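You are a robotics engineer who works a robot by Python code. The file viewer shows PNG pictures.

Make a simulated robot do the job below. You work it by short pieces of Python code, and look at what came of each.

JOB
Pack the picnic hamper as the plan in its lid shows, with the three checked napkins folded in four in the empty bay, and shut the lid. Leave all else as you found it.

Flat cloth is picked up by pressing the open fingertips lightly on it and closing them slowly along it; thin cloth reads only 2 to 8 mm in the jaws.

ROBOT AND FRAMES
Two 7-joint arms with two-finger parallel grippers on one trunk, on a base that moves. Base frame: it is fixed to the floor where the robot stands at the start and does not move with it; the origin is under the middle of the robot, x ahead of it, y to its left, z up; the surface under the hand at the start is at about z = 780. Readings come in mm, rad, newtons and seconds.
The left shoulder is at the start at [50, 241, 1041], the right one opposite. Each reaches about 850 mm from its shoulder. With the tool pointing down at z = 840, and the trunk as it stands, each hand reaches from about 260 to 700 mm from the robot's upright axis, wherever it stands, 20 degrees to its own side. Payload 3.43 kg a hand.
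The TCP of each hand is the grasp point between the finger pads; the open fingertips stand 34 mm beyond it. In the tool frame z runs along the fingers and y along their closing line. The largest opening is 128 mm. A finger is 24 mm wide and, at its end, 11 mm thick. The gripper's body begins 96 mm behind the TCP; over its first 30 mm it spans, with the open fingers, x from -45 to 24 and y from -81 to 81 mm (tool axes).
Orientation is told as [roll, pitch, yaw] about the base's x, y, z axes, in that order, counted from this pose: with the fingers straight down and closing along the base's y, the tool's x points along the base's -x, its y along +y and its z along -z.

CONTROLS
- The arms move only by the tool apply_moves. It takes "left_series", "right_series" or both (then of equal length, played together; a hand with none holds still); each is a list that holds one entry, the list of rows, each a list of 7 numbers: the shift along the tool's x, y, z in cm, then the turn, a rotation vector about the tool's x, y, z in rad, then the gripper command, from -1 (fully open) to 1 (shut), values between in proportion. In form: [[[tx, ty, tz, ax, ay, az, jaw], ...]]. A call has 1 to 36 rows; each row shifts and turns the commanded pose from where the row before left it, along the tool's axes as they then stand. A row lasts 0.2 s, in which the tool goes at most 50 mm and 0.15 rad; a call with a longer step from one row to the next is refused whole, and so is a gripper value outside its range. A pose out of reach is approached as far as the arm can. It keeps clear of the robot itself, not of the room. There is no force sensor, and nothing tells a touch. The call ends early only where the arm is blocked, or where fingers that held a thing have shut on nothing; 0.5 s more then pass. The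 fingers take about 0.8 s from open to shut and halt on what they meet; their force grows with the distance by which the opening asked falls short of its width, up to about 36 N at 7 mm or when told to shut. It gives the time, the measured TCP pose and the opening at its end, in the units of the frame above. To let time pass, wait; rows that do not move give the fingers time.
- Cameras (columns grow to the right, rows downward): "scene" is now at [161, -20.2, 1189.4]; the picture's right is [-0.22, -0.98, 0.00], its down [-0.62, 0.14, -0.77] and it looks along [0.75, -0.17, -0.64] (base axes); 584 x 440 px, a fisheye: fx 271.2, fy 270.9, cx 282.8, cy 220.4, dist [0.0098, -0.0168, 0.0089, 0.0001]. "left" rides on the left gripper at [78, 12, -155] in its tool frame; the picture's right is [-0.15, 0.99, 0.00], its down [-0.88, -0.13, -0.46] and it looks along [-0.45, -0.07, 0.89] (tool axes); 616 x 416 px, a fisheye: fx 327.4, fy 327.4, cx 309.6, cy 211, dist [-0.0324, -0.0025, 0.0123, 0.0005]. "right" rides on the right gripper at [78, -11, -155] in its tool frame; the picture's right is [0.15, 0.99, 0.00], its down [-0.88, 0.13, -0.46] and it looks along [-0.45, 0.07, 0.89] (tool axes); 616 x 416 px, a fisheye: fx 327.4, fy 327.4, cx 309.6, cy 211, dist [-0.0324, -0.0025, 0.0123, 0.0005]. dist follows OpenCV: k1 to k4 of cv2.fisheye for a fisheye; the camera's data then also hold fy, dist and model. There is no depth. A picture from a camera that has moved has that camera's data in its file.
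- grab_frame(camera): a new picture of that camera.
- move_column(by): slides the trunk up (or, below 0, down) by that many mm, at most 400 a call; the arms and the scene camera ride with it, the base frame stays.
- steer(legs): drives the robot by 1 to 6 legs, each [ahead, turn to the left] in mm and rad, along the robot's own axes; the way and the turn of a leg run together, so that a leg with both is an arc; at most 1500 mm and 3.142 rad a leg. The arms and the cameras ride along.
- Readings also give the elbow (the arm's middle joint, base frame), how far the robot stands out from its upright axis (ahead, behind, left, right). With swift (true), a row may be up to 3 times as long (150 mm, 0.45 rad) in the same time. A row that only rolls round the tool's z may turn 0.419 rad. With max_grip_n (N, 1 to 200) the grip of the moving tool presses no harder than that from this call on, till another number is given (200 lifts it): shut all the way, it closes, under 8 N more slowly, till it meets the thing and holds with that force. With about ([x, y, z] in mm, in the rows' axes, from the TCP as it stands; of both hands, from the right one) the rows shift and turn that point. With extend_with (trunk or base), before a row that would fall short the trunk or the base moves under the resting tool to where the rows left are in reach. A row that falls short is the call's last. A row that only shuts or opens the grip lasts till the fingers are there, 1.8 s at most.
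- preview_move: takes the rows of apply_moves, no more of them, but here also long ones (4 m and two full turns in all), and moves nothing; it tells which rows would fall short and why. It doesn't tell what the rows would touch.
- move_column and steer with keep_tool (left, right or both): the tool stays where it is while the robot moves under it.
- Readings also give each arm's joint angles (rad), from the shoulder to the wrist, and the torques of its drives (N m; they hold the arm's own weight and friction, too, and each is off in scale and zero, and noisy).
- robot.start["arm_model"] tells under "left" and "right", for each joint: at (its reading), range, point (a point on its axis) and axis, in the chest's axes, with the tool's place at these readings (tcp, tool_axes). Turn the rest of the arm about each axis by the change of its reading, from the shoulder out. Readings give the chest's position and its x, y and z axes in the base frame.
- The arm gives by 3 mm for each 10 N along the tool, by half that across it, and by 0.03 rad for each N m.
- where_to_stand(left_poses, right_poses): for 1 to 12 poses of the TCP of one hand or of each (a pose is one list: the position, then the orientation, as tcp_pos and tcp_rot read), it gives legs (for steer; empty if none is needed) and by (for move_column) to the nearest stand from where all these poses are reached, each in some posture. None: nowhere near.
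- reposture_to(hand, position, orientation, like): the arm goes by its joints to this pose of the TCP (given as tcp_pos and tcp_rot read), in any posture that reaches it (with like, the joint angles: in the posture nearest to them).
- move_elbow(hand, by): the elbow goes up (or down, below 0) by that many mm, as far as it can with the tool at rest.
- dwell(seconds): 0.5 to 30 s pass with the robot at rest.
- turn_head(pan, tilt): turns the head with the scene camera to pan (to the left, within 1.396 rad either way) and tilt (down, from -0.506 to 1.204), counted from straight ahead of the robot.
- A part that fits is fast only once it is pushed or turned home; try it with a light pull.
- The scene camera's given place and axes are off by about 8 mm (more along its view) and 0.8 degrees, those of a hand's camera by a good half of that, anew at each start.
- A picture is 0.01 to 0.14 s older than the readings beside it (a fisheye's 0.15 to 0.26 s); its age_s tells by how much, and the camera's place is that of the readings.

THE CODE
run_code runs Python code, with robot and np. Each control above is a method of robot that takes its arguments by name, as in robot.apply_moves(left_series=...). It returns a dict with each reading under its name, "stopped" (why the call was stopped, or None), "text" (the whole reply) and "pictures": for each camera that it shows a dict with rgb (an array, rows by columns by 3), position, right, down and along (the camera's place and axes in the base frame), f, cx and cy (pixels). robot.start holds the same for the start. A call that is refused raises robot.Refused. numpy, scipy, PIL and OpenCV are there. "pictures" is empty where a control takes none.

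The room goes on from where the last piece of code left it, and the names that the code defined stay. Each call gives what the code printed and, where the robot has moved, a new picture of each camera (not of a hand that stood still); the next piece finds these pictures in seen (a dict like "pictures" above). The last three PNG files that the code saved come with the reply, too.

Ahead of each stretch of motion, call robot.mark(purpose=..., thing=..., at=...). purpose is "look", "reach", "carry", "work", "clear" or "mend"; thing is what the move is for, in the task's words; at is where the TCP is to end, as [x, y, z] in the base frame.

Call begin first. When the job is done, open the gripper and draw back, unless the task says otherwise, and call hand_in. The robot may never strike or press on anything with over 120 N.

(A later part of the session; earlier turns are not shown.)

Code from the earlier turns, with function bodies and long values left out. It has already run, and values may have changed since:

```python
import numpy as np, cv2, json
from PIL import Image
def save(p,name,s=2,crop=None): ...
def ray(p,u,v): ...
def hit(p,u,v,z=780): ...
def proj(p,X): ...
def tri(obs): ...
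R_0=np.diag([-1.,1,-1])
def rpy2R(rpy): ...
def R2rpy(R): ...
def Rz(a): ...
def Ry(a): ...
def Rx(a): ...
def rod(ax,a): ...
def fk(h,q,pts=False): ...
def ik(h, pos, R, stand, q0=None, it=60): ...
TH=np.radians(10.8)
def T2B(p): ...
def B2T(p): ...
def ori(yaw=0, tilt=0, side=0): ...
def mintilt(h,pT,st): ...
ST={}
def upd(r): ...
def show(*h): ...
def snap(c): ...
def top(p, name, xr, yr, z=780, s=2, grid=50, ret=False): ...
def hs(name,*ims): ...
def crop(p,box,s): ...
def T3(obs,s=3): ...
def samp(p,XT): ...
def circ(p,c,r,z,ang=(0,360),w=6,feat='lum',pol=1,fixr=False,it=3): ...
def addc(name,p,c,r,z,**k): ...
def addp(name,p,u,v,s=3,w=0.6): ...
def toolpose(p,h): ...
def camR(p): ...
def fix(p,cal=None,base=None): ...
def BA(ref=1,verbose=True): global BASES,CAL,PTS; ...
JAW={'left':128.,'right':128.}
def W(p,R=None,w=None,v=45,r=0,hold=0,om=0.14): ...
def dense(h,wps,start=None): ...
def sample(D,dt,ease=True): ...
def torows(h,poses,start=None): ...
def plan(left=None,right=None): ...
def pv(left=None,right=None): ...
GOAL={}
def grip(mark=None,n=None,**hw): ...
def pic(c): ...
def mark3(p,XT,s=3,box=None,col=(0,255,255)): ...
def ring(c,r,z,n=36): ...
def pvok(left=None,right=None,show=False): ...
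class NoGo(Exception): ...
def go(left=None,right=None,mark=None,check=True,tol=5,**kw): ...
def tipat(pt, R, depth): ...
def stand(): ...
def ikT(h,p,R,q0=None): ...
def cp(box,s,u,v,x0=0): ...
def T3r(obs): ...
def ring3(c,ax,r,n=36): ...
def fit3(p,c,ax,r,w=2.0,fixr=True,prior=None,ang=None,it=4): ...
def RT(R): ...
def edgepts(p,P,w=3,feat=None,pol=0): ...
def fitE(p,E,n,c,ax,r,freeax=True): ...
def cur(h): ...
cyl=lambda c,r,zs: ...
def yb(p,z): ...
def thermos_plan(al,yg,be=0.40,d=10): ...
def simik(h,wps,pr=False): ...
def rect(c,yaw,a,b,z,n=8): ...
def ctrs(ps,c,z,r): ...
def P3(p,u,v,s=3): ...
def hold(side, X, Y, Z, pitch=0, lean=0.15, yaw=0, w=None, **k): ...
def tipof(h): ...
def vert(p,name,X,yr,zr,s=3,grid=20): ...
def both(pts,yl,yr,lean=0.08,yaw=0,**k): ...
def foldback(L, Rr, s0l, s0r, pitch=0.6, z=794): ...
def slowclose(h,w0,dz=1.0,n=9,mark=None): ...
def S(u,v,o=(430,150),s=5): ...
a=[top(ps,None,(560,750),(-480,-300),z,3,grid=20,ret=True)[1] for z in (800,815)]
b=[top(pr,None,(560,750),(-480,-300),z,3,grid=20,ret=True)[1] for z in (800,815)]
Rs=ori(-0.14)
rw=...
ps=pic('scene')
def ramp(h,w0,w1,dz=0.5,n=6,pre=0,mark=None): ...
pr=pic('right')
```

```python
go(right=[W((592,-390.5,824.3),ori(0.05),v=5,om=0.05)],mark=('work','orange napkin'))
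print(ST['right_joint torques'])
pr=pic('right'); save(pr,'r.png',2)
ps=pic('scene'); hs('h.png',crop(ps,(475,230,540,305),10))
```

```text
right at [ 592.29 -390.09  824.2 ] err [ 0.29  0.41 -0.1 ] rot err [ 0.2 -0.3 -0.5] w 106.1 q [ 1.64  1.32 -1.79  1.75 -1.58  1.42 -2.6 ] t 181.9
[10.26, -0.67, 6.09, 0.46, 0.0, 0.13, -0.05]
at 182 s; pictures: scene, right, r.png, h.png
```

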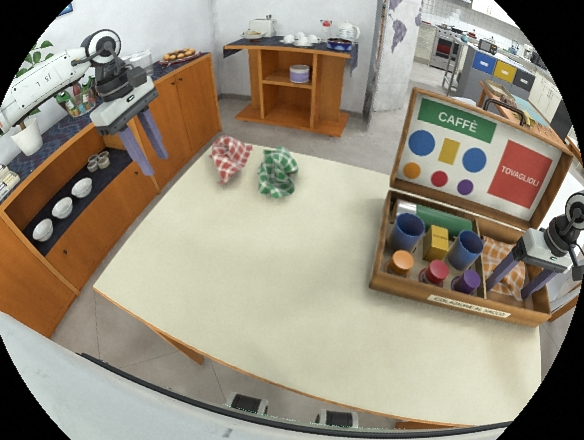

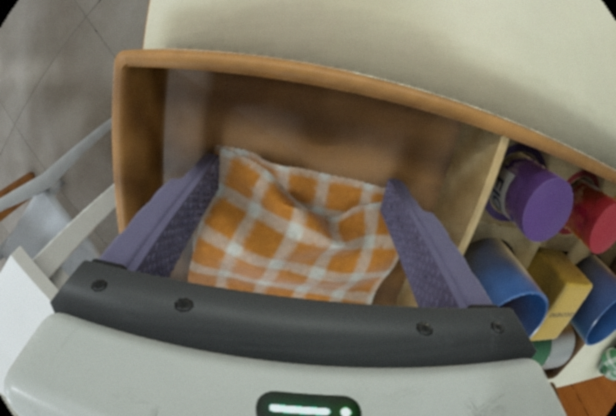

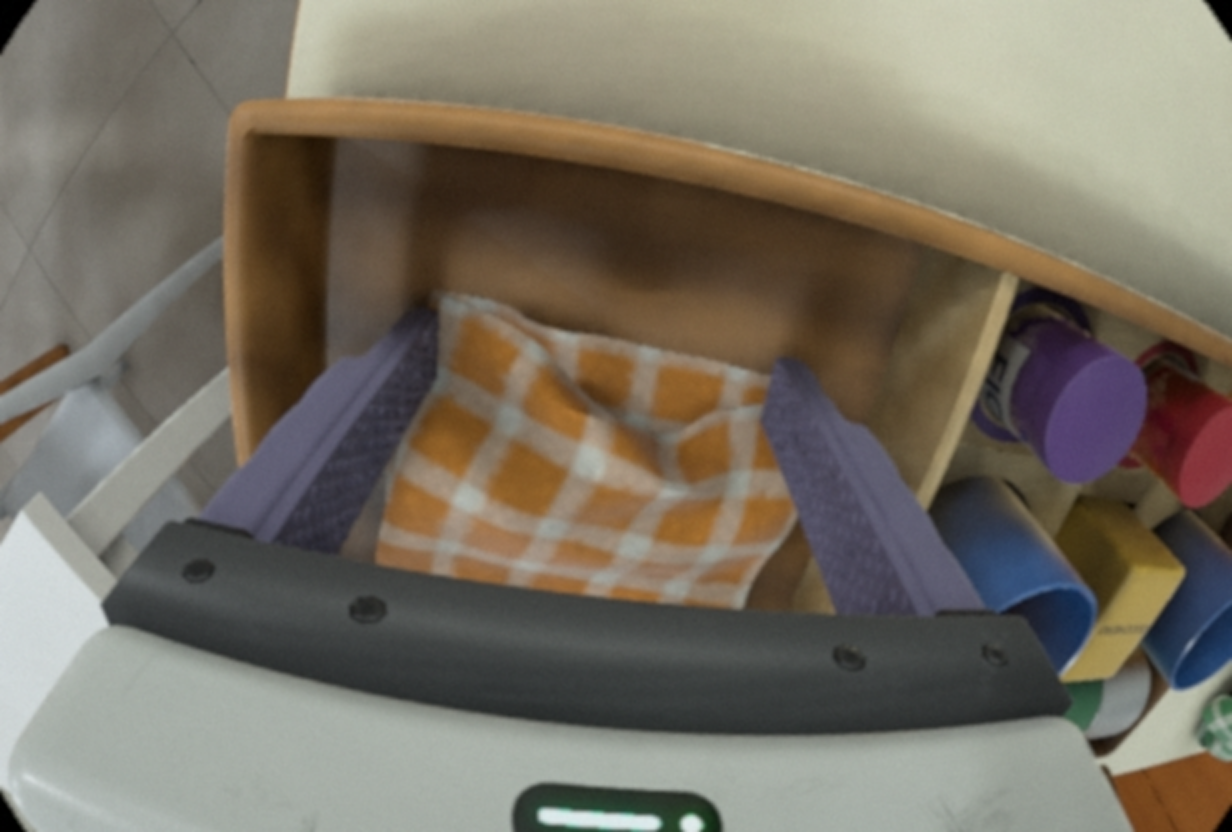

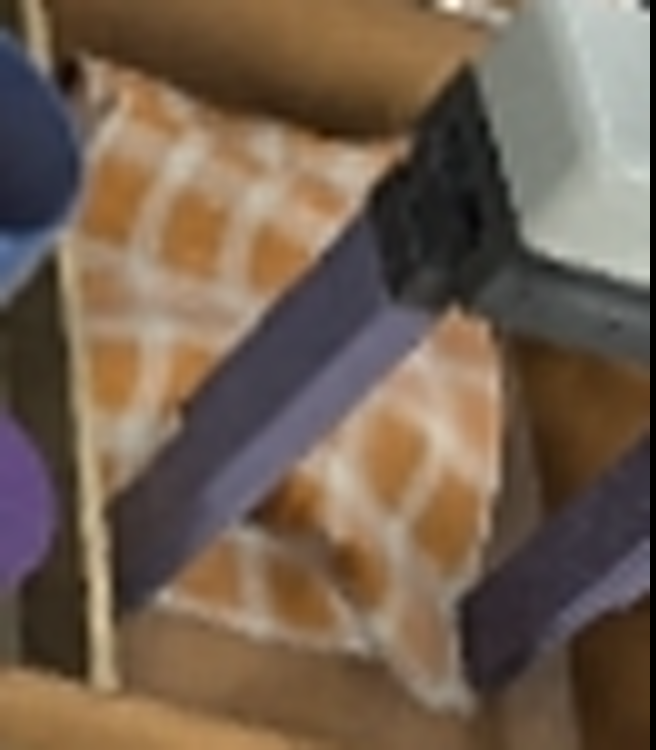

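```python
go(right=[W((594,-390.5,865),ori(0.0),v=20,r=15),W((615,-370,950),ori(-0.45),w=30,v=30)],mark=('clear','orange napkin'))
ps=pic('scene'); pr=pic('right')
hs('h.png',crop(ps,(475,230,540,305),10))
save(pr,'r.png',2)
top(pr,'t.png',(520,770),(-500,-280),797,4,grid=20)
```

```text
right at [ 614.96 -369.99  950.4 ] err [-0.04  0.01  0.4 ] rot err [-0.1  0.   0.4] w 29.6 q [ 1.88  1.21 -1.7   1.64 -1.45  1.72 -2.1 ] t 183.7
at 184 s; pictures: scene, right, h.png, r.png, t.png
```

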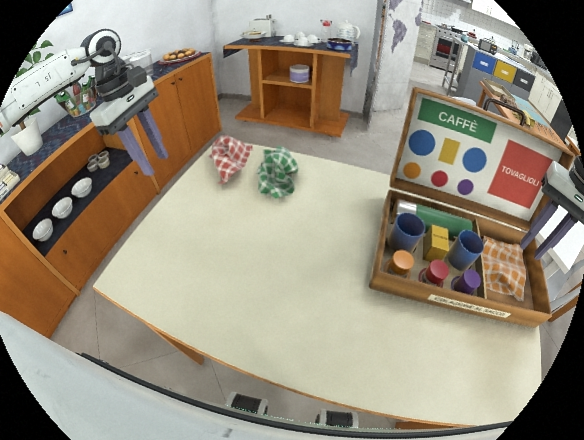

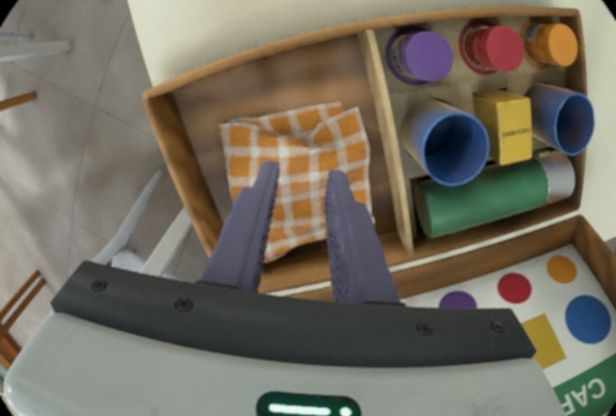

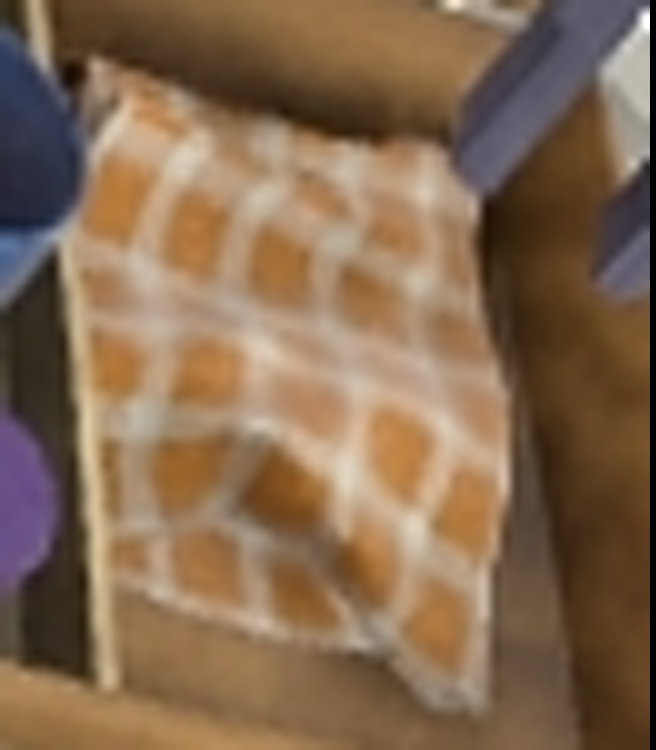

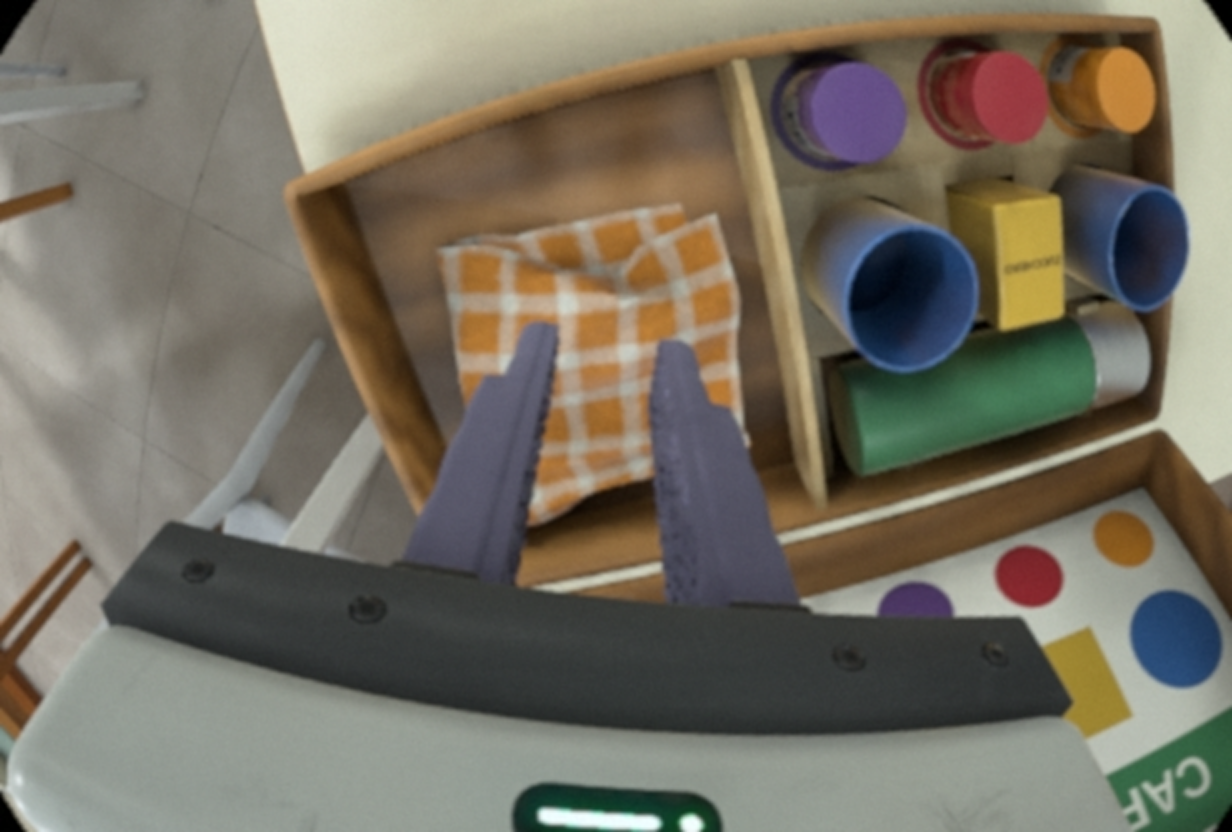

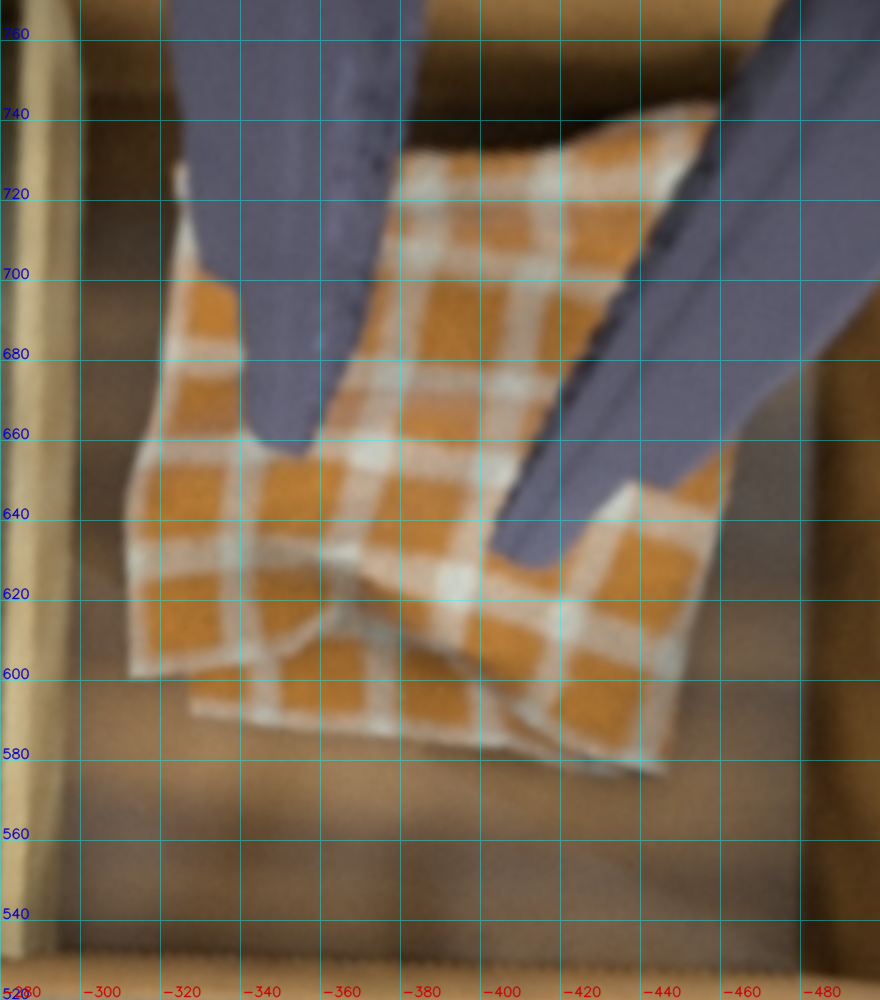

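```python
ps=pic('scene'); pl=pic('left')
hs('h.png',crop(ps,(200,125,310,205),10))
hs('l.png',crop(pl,(60,0,230,220),5))
top(pl,'t.png',(640,900),(140,490),800,3,grid=20)
```

```text
at 184 s; pictures: h.png, l.png, t.png
```

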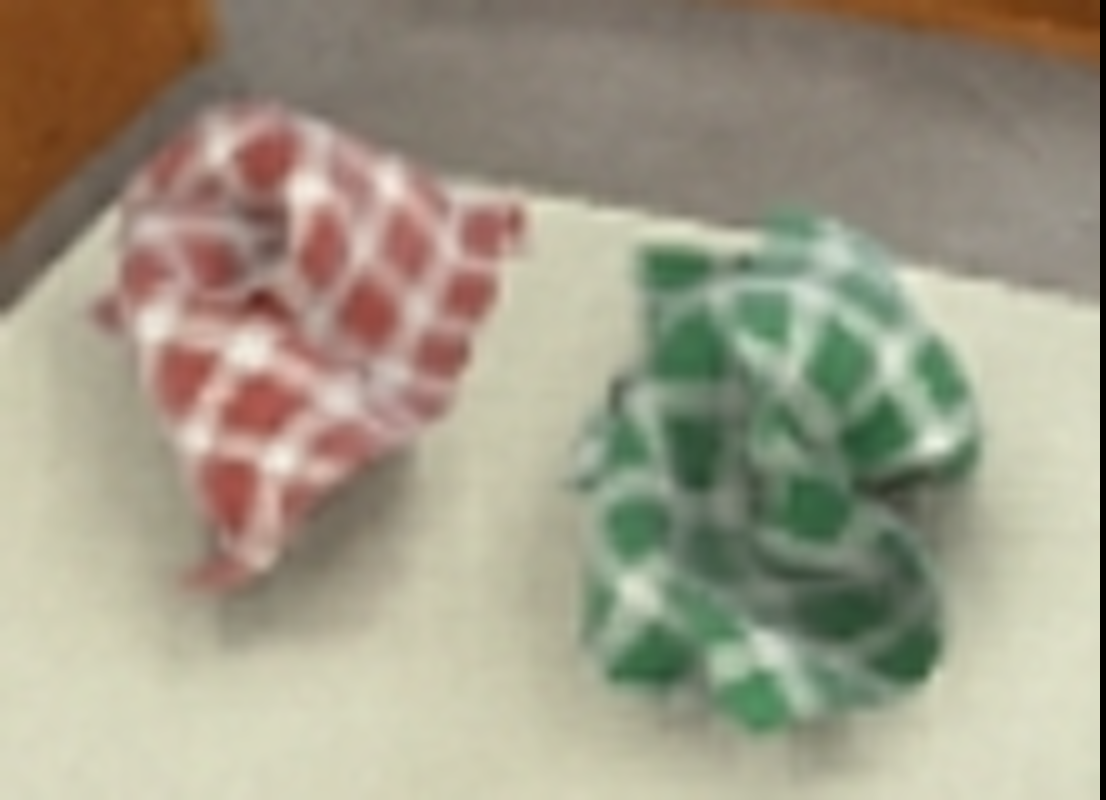

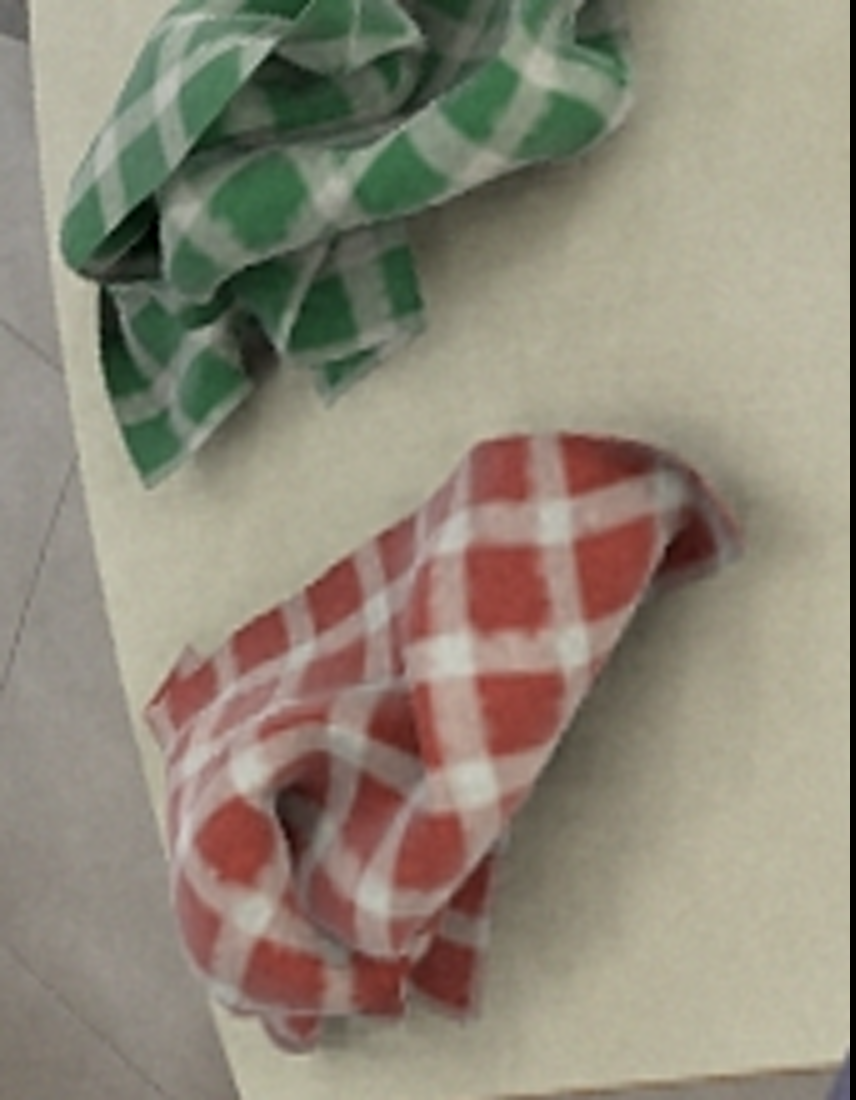

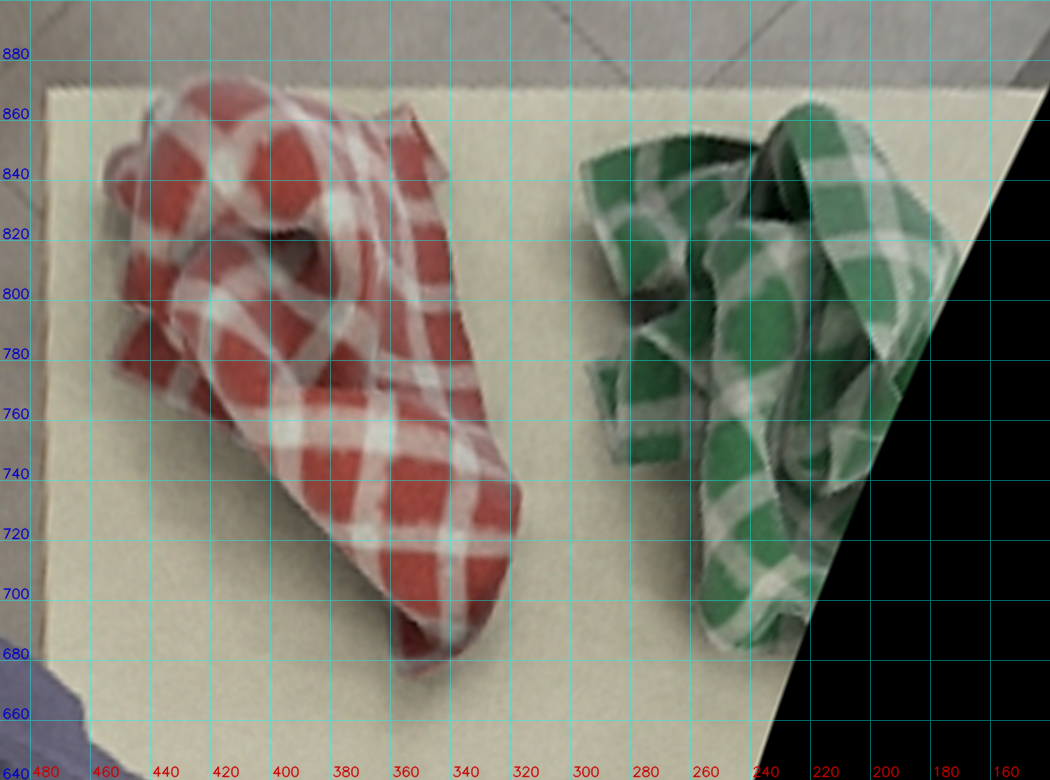

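```python
A=lambda u,v:S(u,v,(200,125),10); B=lambda u,v:S(u,v,(60,0),5)
print('tip',T3r([(ps,*A(185,578)),(pl,*B(742,550))]))
print('apex',T3r([(ps,*A(260,555)),(pl,*B(672,487))]))
print('x1',T3r([(ps,*A(280,460)),(pl,*B(553,522))]))
print('x2',T3r([(ps,*A(195,440)),(pl,*B(570,648))]))
print('cornerL',T3r([(ps,*A(95,320)),(pl,*B(470,1020))]))
print('cornerFar',T3r([(ps,*A(520,205)),(pl,*B(147,712))]))
print('green c1',T3r([(ps,*A(640,248)),(pl,*B(148,487))]))
print('green c2',T3r([(ps,*A(568,485)),(pl,*B(425,322))]))
hs('l.png',crop(pl,(170,75,220,130),16),crop(ps,(212,165,242,192),32)[:880] if False else crop(pl,(170,75,220,130),16)[:, :1])
hs('h.png',crop(ps,(210,160,250,195),20))
```

```text
tip (array([681.01, 355.13, 790.15]), [2.1, 2.1])
apex (array([692.95, 337.85, 793.43]), [1.3, 1.3])
x1 (array([714.23, 339.85, 809.45]), [0.1, 0.1])
x2 (array([717.8 , 368.43, 806.83]), [0.2, 0.2])
cornerL (array([801.98, 462.47, 769.14]), [0.1, 0.1])
cornerFar (array([884.19, 354.34, 779.86]), [0.0, 0.0])
green c1 (array([845.78, 295.95, 799.75]), [0.6, 0.6])
green c2 (array([757.77, 279.81, 782.31]), [0.6, 0.6])
at 184 s; pictures: l.png, h.png
```

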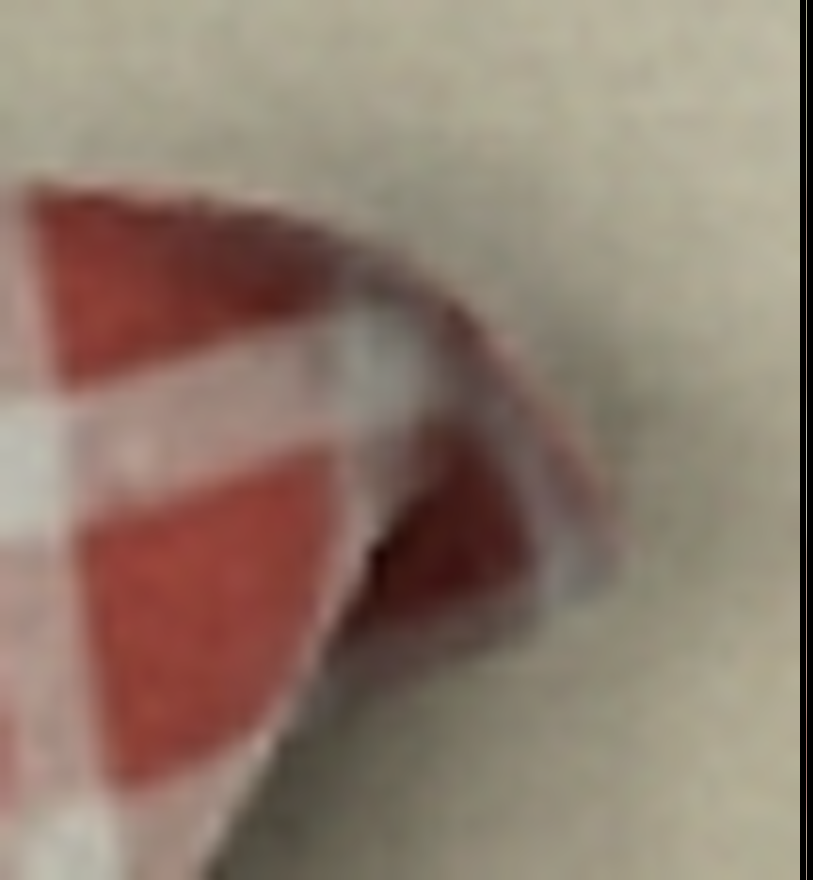

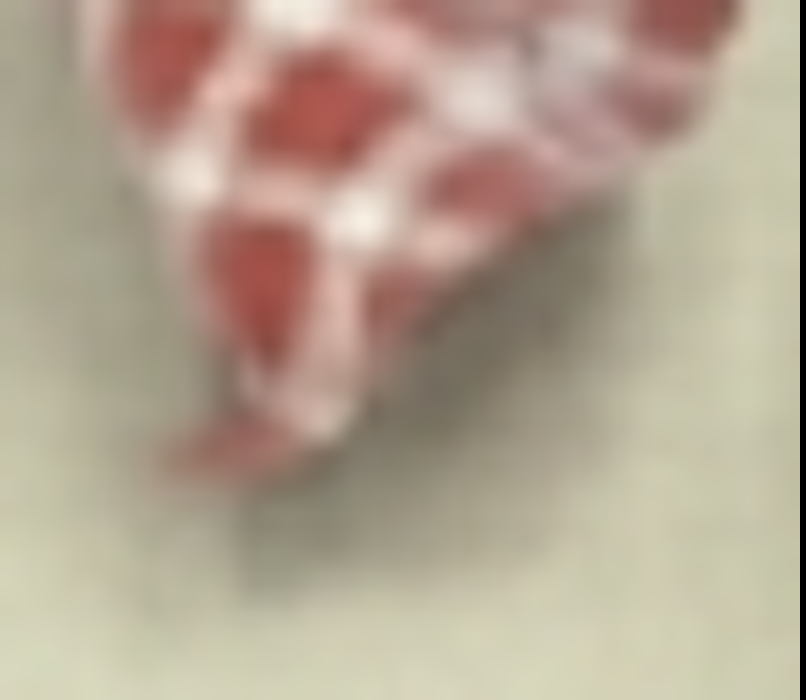

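```python
PA=pl; SA=ps
go(left=[W((635,372,865),ori(1.2,0.25),w=26,v=30)],mark=('reach','red napkin'))
pl=pic('left'); ps=pic('scene')
save(pl,'l.png',2)
```

```text
left at [635.35 371.43 864.9 ] err [ 0.35 -0.57 -0.1 ] rot err [-0.1 -0.1 -0.2] w 27.3 q [ 1.83  0.64 -2.04  1.32 -1.54  1.35 -1.45] t 185.3
at 185 s; pictures: scene, left, l.png
```

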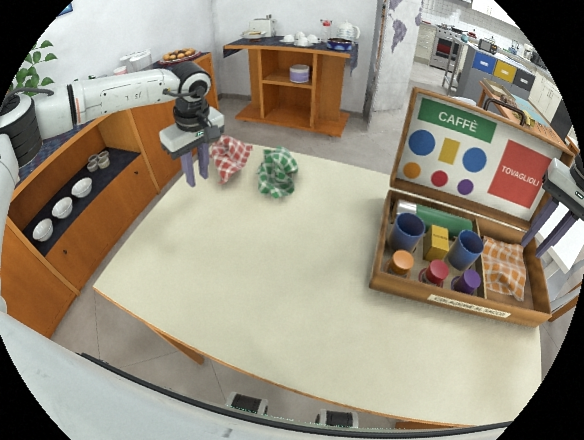

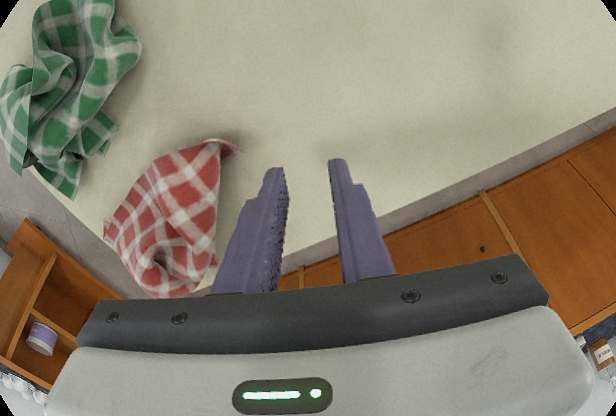

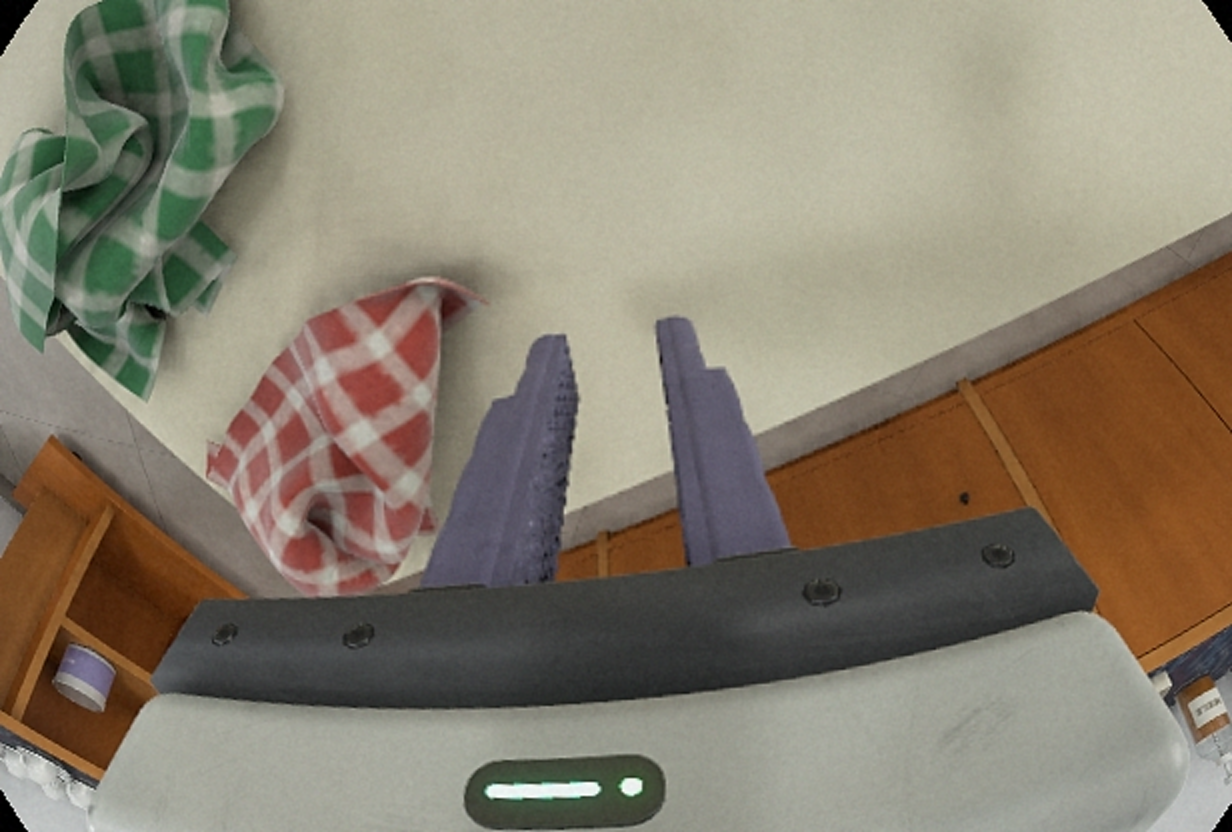

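```python
pl=pic('left'); PB=pl
hs('l.png',crop(pl,(180,125,255,185),14))
hs('g.png',crop(pl,(0,0,150,210),5))
hs('h.png',crop(pl,(90,130,250,300),6))
```

```text
at 185 s; pictures: l.png, g.png, h.png
```

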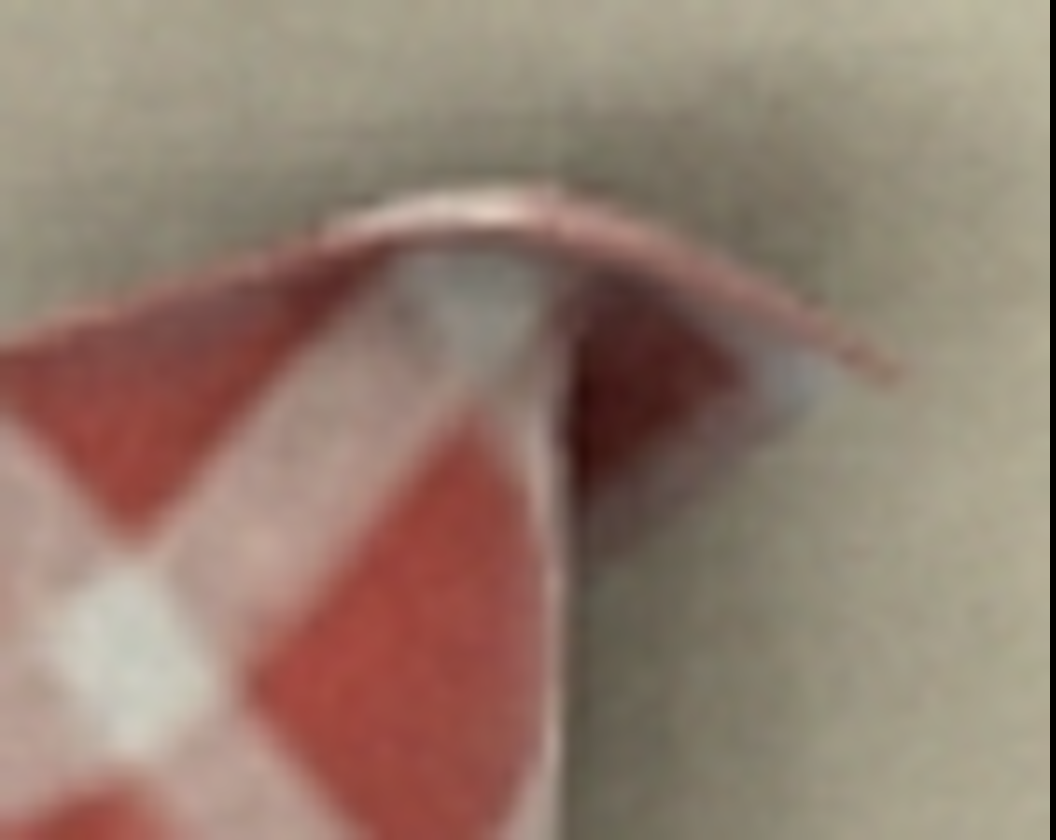

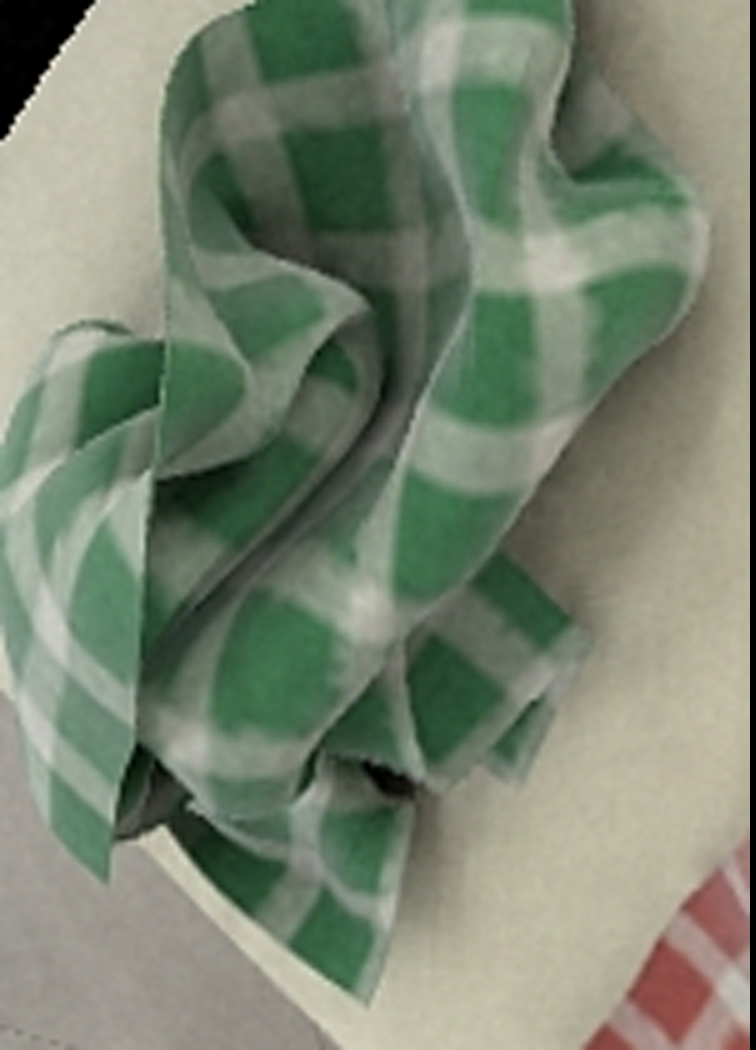

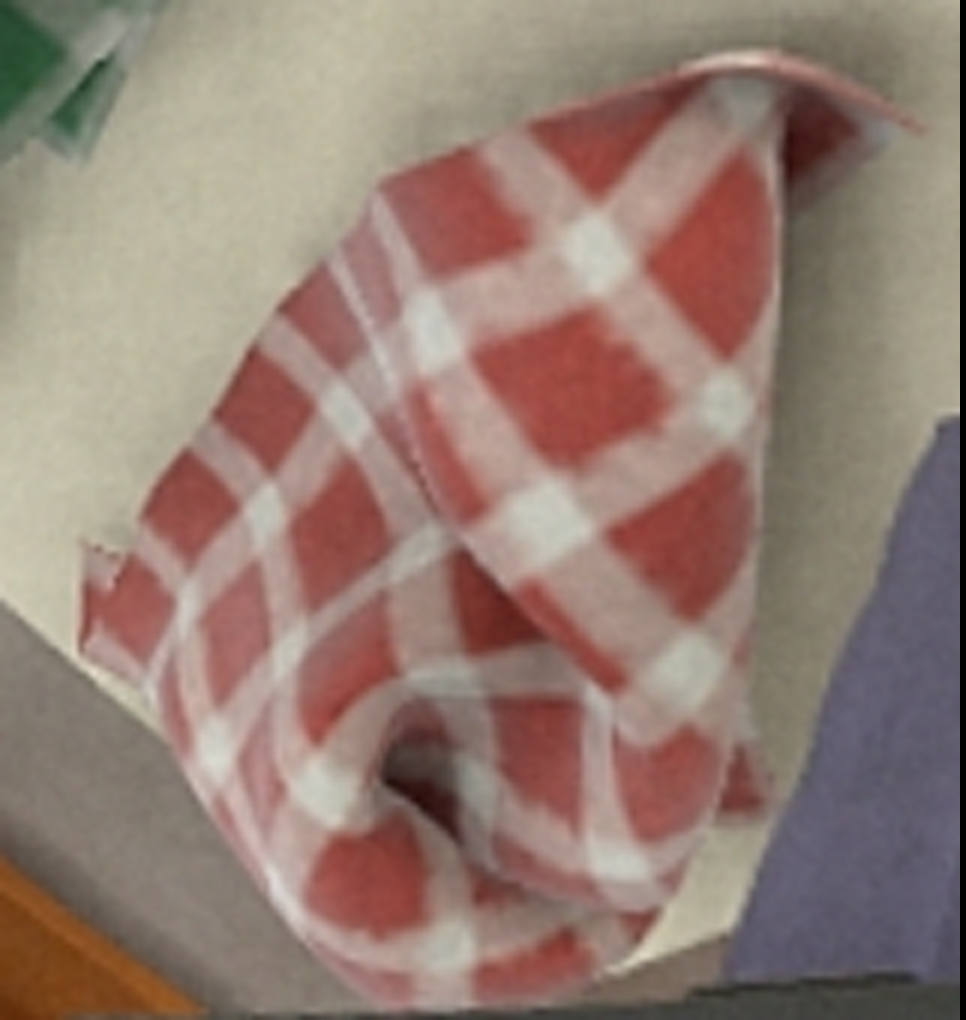

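```python
Bc=lambda u,v:S(u,v,(180,125),14); Ac=lambda u,v:S(u,v,(170,75),16); Sc=lambda u,v:S(u,v,(210,160),20)
print('corner',T3r([(SA,*Sc(165,462)),(PB,*Bc(903,380))]), T3r([(PA,*Ac(612,510)),(PB,*Bc(903,380))]))
print('cross low',T3r([(PA,*Ac(580,570)),(PB,*Bc(790,385))]))
print('apex cross',T3r([(PA,*Ac(385,350)),(PB,*Bc(475,295))]))
print('edge top',T3r([(SA,*Sc(320,415)),(PB,*Bc(480,205))]))
print('x1',T3r([(SA,*A(280,460)),(PA,*B(553,522)),(PB,*Bc(130,660))]))
print('x2',T3r([(SA,*A(195,440)),(PA,*B(570,648)),(PB,*S(725,405,(90,130),6))]))
a=top(PB,None,(650,760),(300,410),800,6,grid=10,ret=True)[1]; b=top(PA,None,(650,760),(300,410),800,6,grid=10,ret=True)[1]
Image.fromarray(np.hstack([a,b])).save('t.png')
G=lambda u,v:S(u,v,(0,0),5)
print('green c1',T3r([(SA,*A(640,248)),(PA,*B(148,487)),(PB,*G(368,1005))]))
print('green c2',T3r([(SA,*A(568,485)),(PA,*B(425,322)),(PB,*G(590,635))]))
print('green c3',T3r([(PA,*B(328,402)),(PB,*G(520,783))]))
```

```text
corner (array([680.88, 356.62, 790.17]), [2.2, 2.2]) (array([672.59, 352.61, 804.39]), [0.3, 0.3])
cross low (array([684.53, 356.16, 787.89]), [1.5, 1.5])
apex cross (array([689.56, 337.94, 800.43]), [0.9, 0.9])
edge top (array([688.85, 334.38, 797.79]), [0.6, 0.6])
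x1 (array([714.36, 340.28, 809.84]), [0.6, 0.5, 1.1])
x2 (array([717.72, 368.71, 807.37]), [0.6, 0.4, 0.9])
green c1 (array([846.08, 297.11, 800.21]), [1.3, 1.5, 2.4])
green c2 (array([758.06, 280.47, 782.04]), [0.9, 0.8, 1.1])
green c3 (array([787.6 , 291.64, 787.36]), [0.1, 0.1])
at 185 s; pictures: t.png
```

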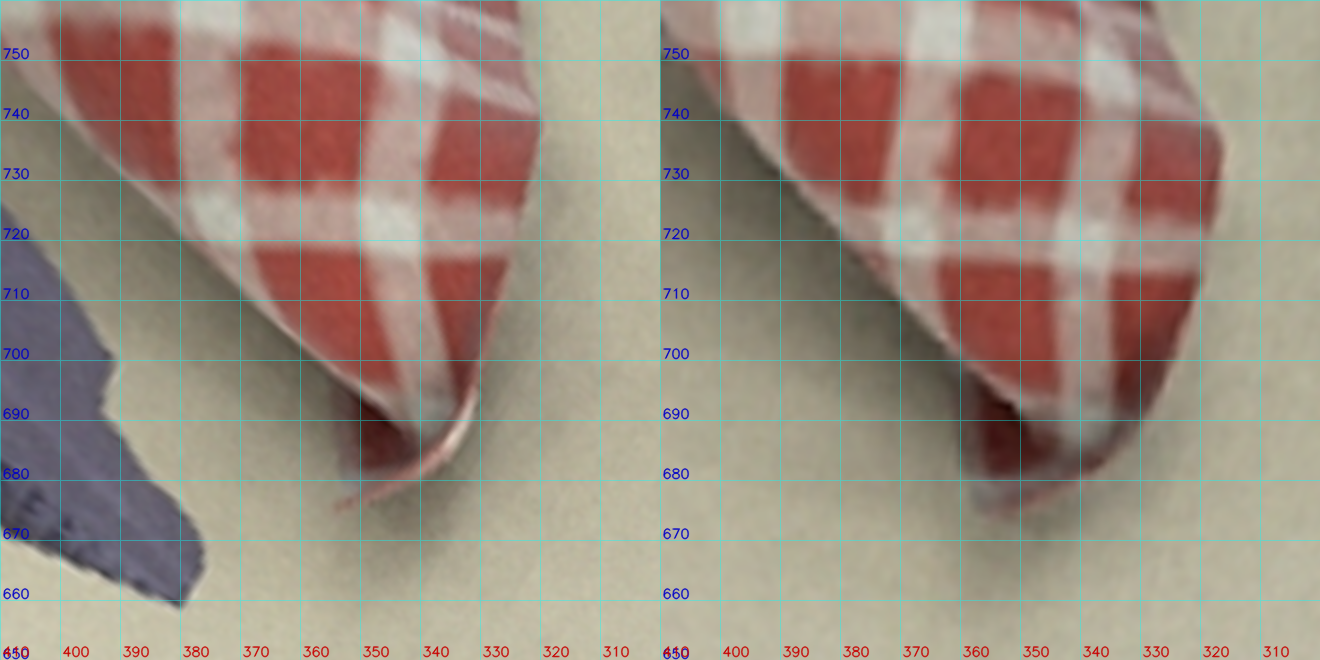

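```python
Rg=Rz(TH)@Ry(-0.12)@Rz(2.08)@R_0
tp=np.array([673.5,353.5,787])
lw=[W(tipat(tp+[-4,0,36],Rg,34),Rg,w=19,v=20,r=8),W(tipat(tp,Rg,34),Rg,v=12)]
print(simik('left',lw))
go(left=lw,mark=('reach','red napkin'))
pl=pic('left'); hs('l.png',crop(pl,(200,90,420,270),5))
```

```text
(np.float64(0.2), array([1.15, 1.  , 0.54, 1.04, 1.34, 0.65, 1.6 ]))
left at [669.22 353.66 821.1 ] err [-0.21  0.16  0.34] rot err [-0.   0.3  0.2] w 18.3 q [ 1.68  0.59 -1.98  1.07 -1.35  1.21 -0.77] t 187.8
at 188 s; pictures: scene, left, l.png
```

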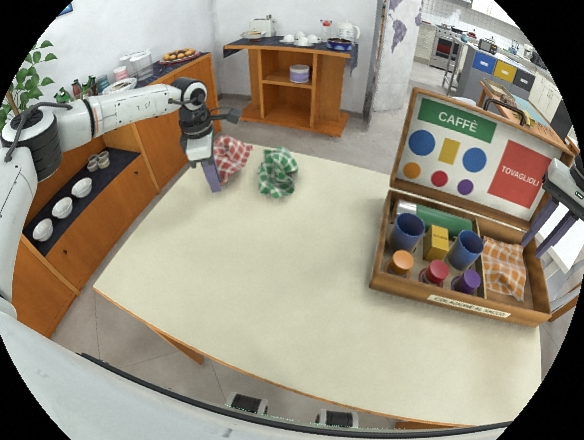

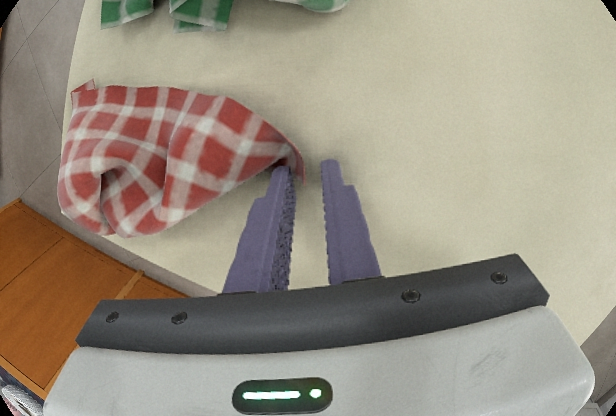

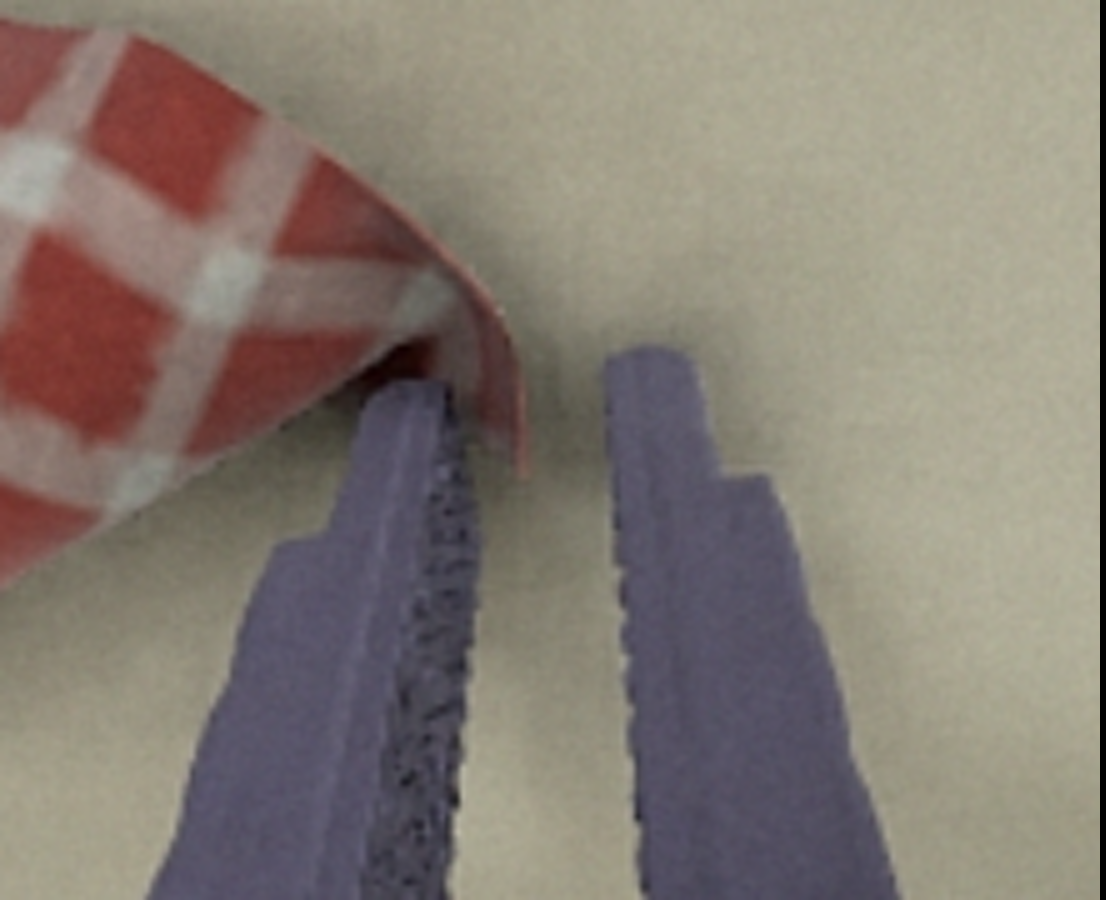

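```python
kk=T3r([(pl,*S(525,478,(200,90),5)),(PB,*Bc(903,380)),(PA,*Ac(612,510))]); print(kk)
p,R=cur('left'); print(RT(R).T@(kk[0]-p))
```

```text
(array([673.09, 352.45, 803.02]), [0.8, 0.8, 0.3])
[ 1.93 -0.93 18.4 ]
at 188 s; pictures: none, as the robot has not moved
```

```python
p,R=GOAL['left'][0],GOAL['left'][1]
go(left=[W(p+RT(R)@[8,-0.5,1],R,w=13,v=5)],mark=('reach','red napkin'))
grip(left=0,n=36)
pl=pic('left'); hs('l.png',crop(pl,(200,90,420,270),4))
```

```text
left at [673.58 346.62 820.9 ] err [-0.27 -0.14  0.62] rot err [ 0.3 -0.1 -0.3] w 13.3 q [ 1.68  0.57 -1.97  1.07 -1.36  1.2  -0.77] t 188.7
left grip 1.6 [673.54 346.94 820.9 ] None
at 190 s; pictures: scene, left, l.png
```

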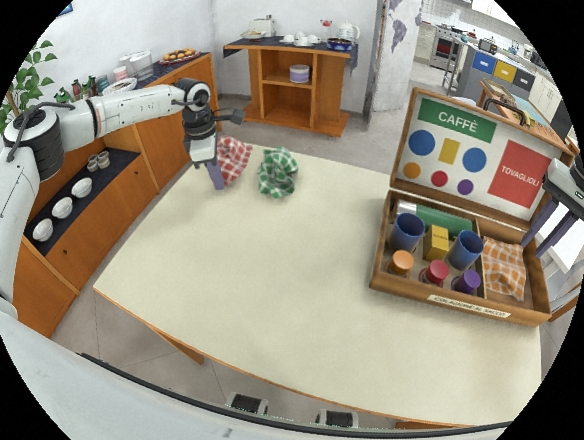

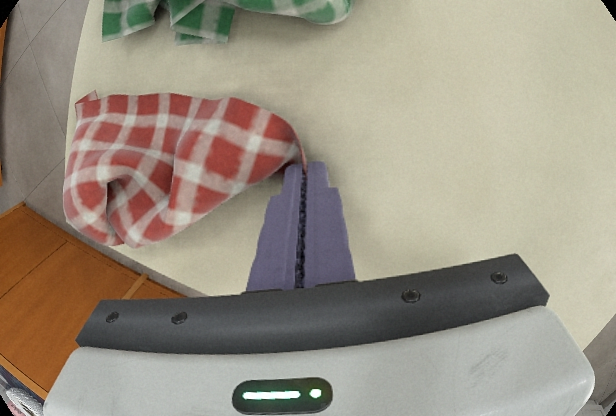

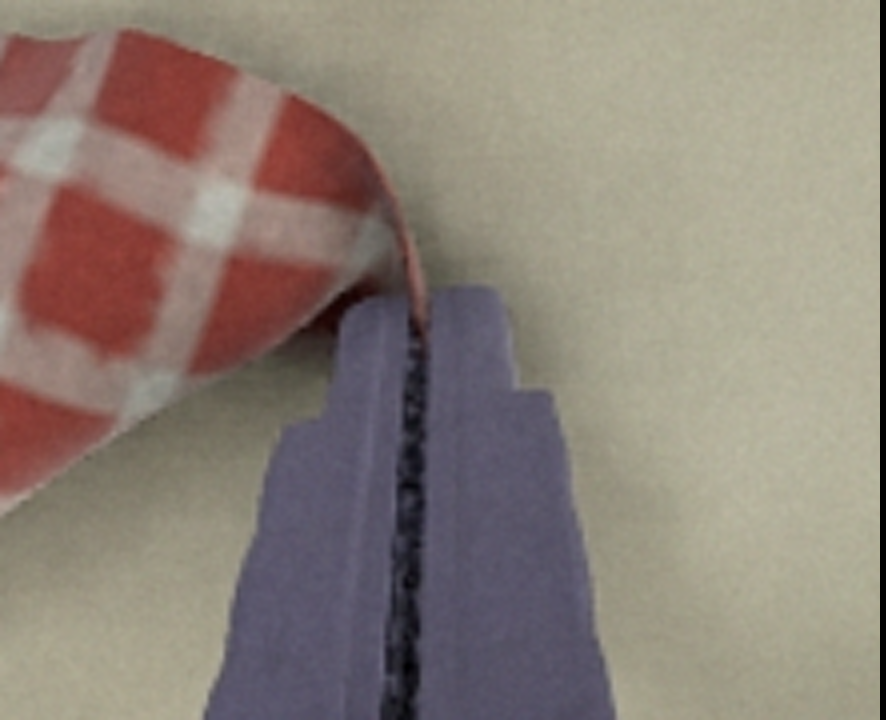

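```python
Rr=ori(np.radians(-118),np.radians(-65))
lw=[W((640,350,950),ori(2.05,-0.05),v=30,r=40),W((590,310,1100),ori(1.95,-0.15),v=30,r=40),W((560,230,1195),ori(1.9,-0.2),v=20)]
rw=[W((585,-330,990),ori(-0.9,-0.15),r=40),W((530,-190,1010),ori(-1.5,-0.65),r=40),W((480,-20,1010),Rr,w=30)]
print(simik('left',lw),simik('right',rw))
go(left=lw,right=rw,mark=('work','red napkin'))
show()
```

```text
(np.float64(0.2), array([0.68, 0.92, 0.6 , 1.05, 1.52, 0.12, 2.18])) (np.float64(45.8), array([1.03, 1.19, 0.82, 0.03, 0.76, 0.21, 0.98]))
preview 18 rows: right hand would fall short: row 17, 18 (row 17: joint 4 at its end (1 is at the shoulder); short by 26.0 mm and 0.105 rad; the last pose is in reach with the trunk moved by -150.0 mm; with extend_with the robot looks for a place from which the rows are in reach)
Traceback (most recent call last):
  File "code92", line 5, in <module>
    go(left=lw,right=rw,mark=('work','red napkin'))
    ~~^^^^^^^^^^^^^^^^^^^^^^^^^^^^^^^^^^^^^^^^^^^^^
  File "code14", line 14, in go
    if check and not pvok(left,right): raise NoGo('preview')
                                       ^^^^^^^^^^^^^^^^^^^^^
NoGo: preview
at 190 s; pictures: scene
```

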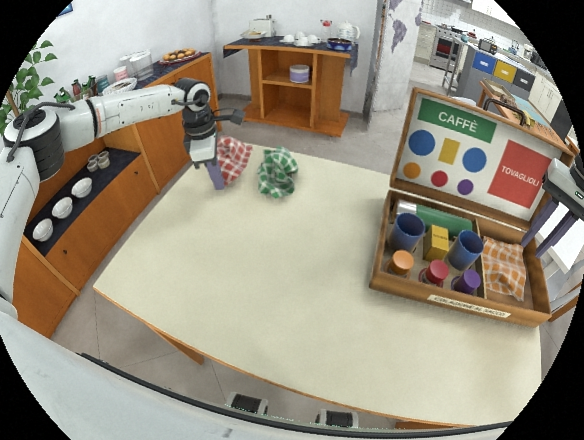

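```python
ps=pic('scene'); pr=pic('right'); pl=pic('left')
hs('h.png',crop(ps,(160,0,360,280),4))
save(pr,'r.png',2); save(pl,'l.png',2)
```

```text
at 190 s; pictures: h.png, r.png, l.png
```

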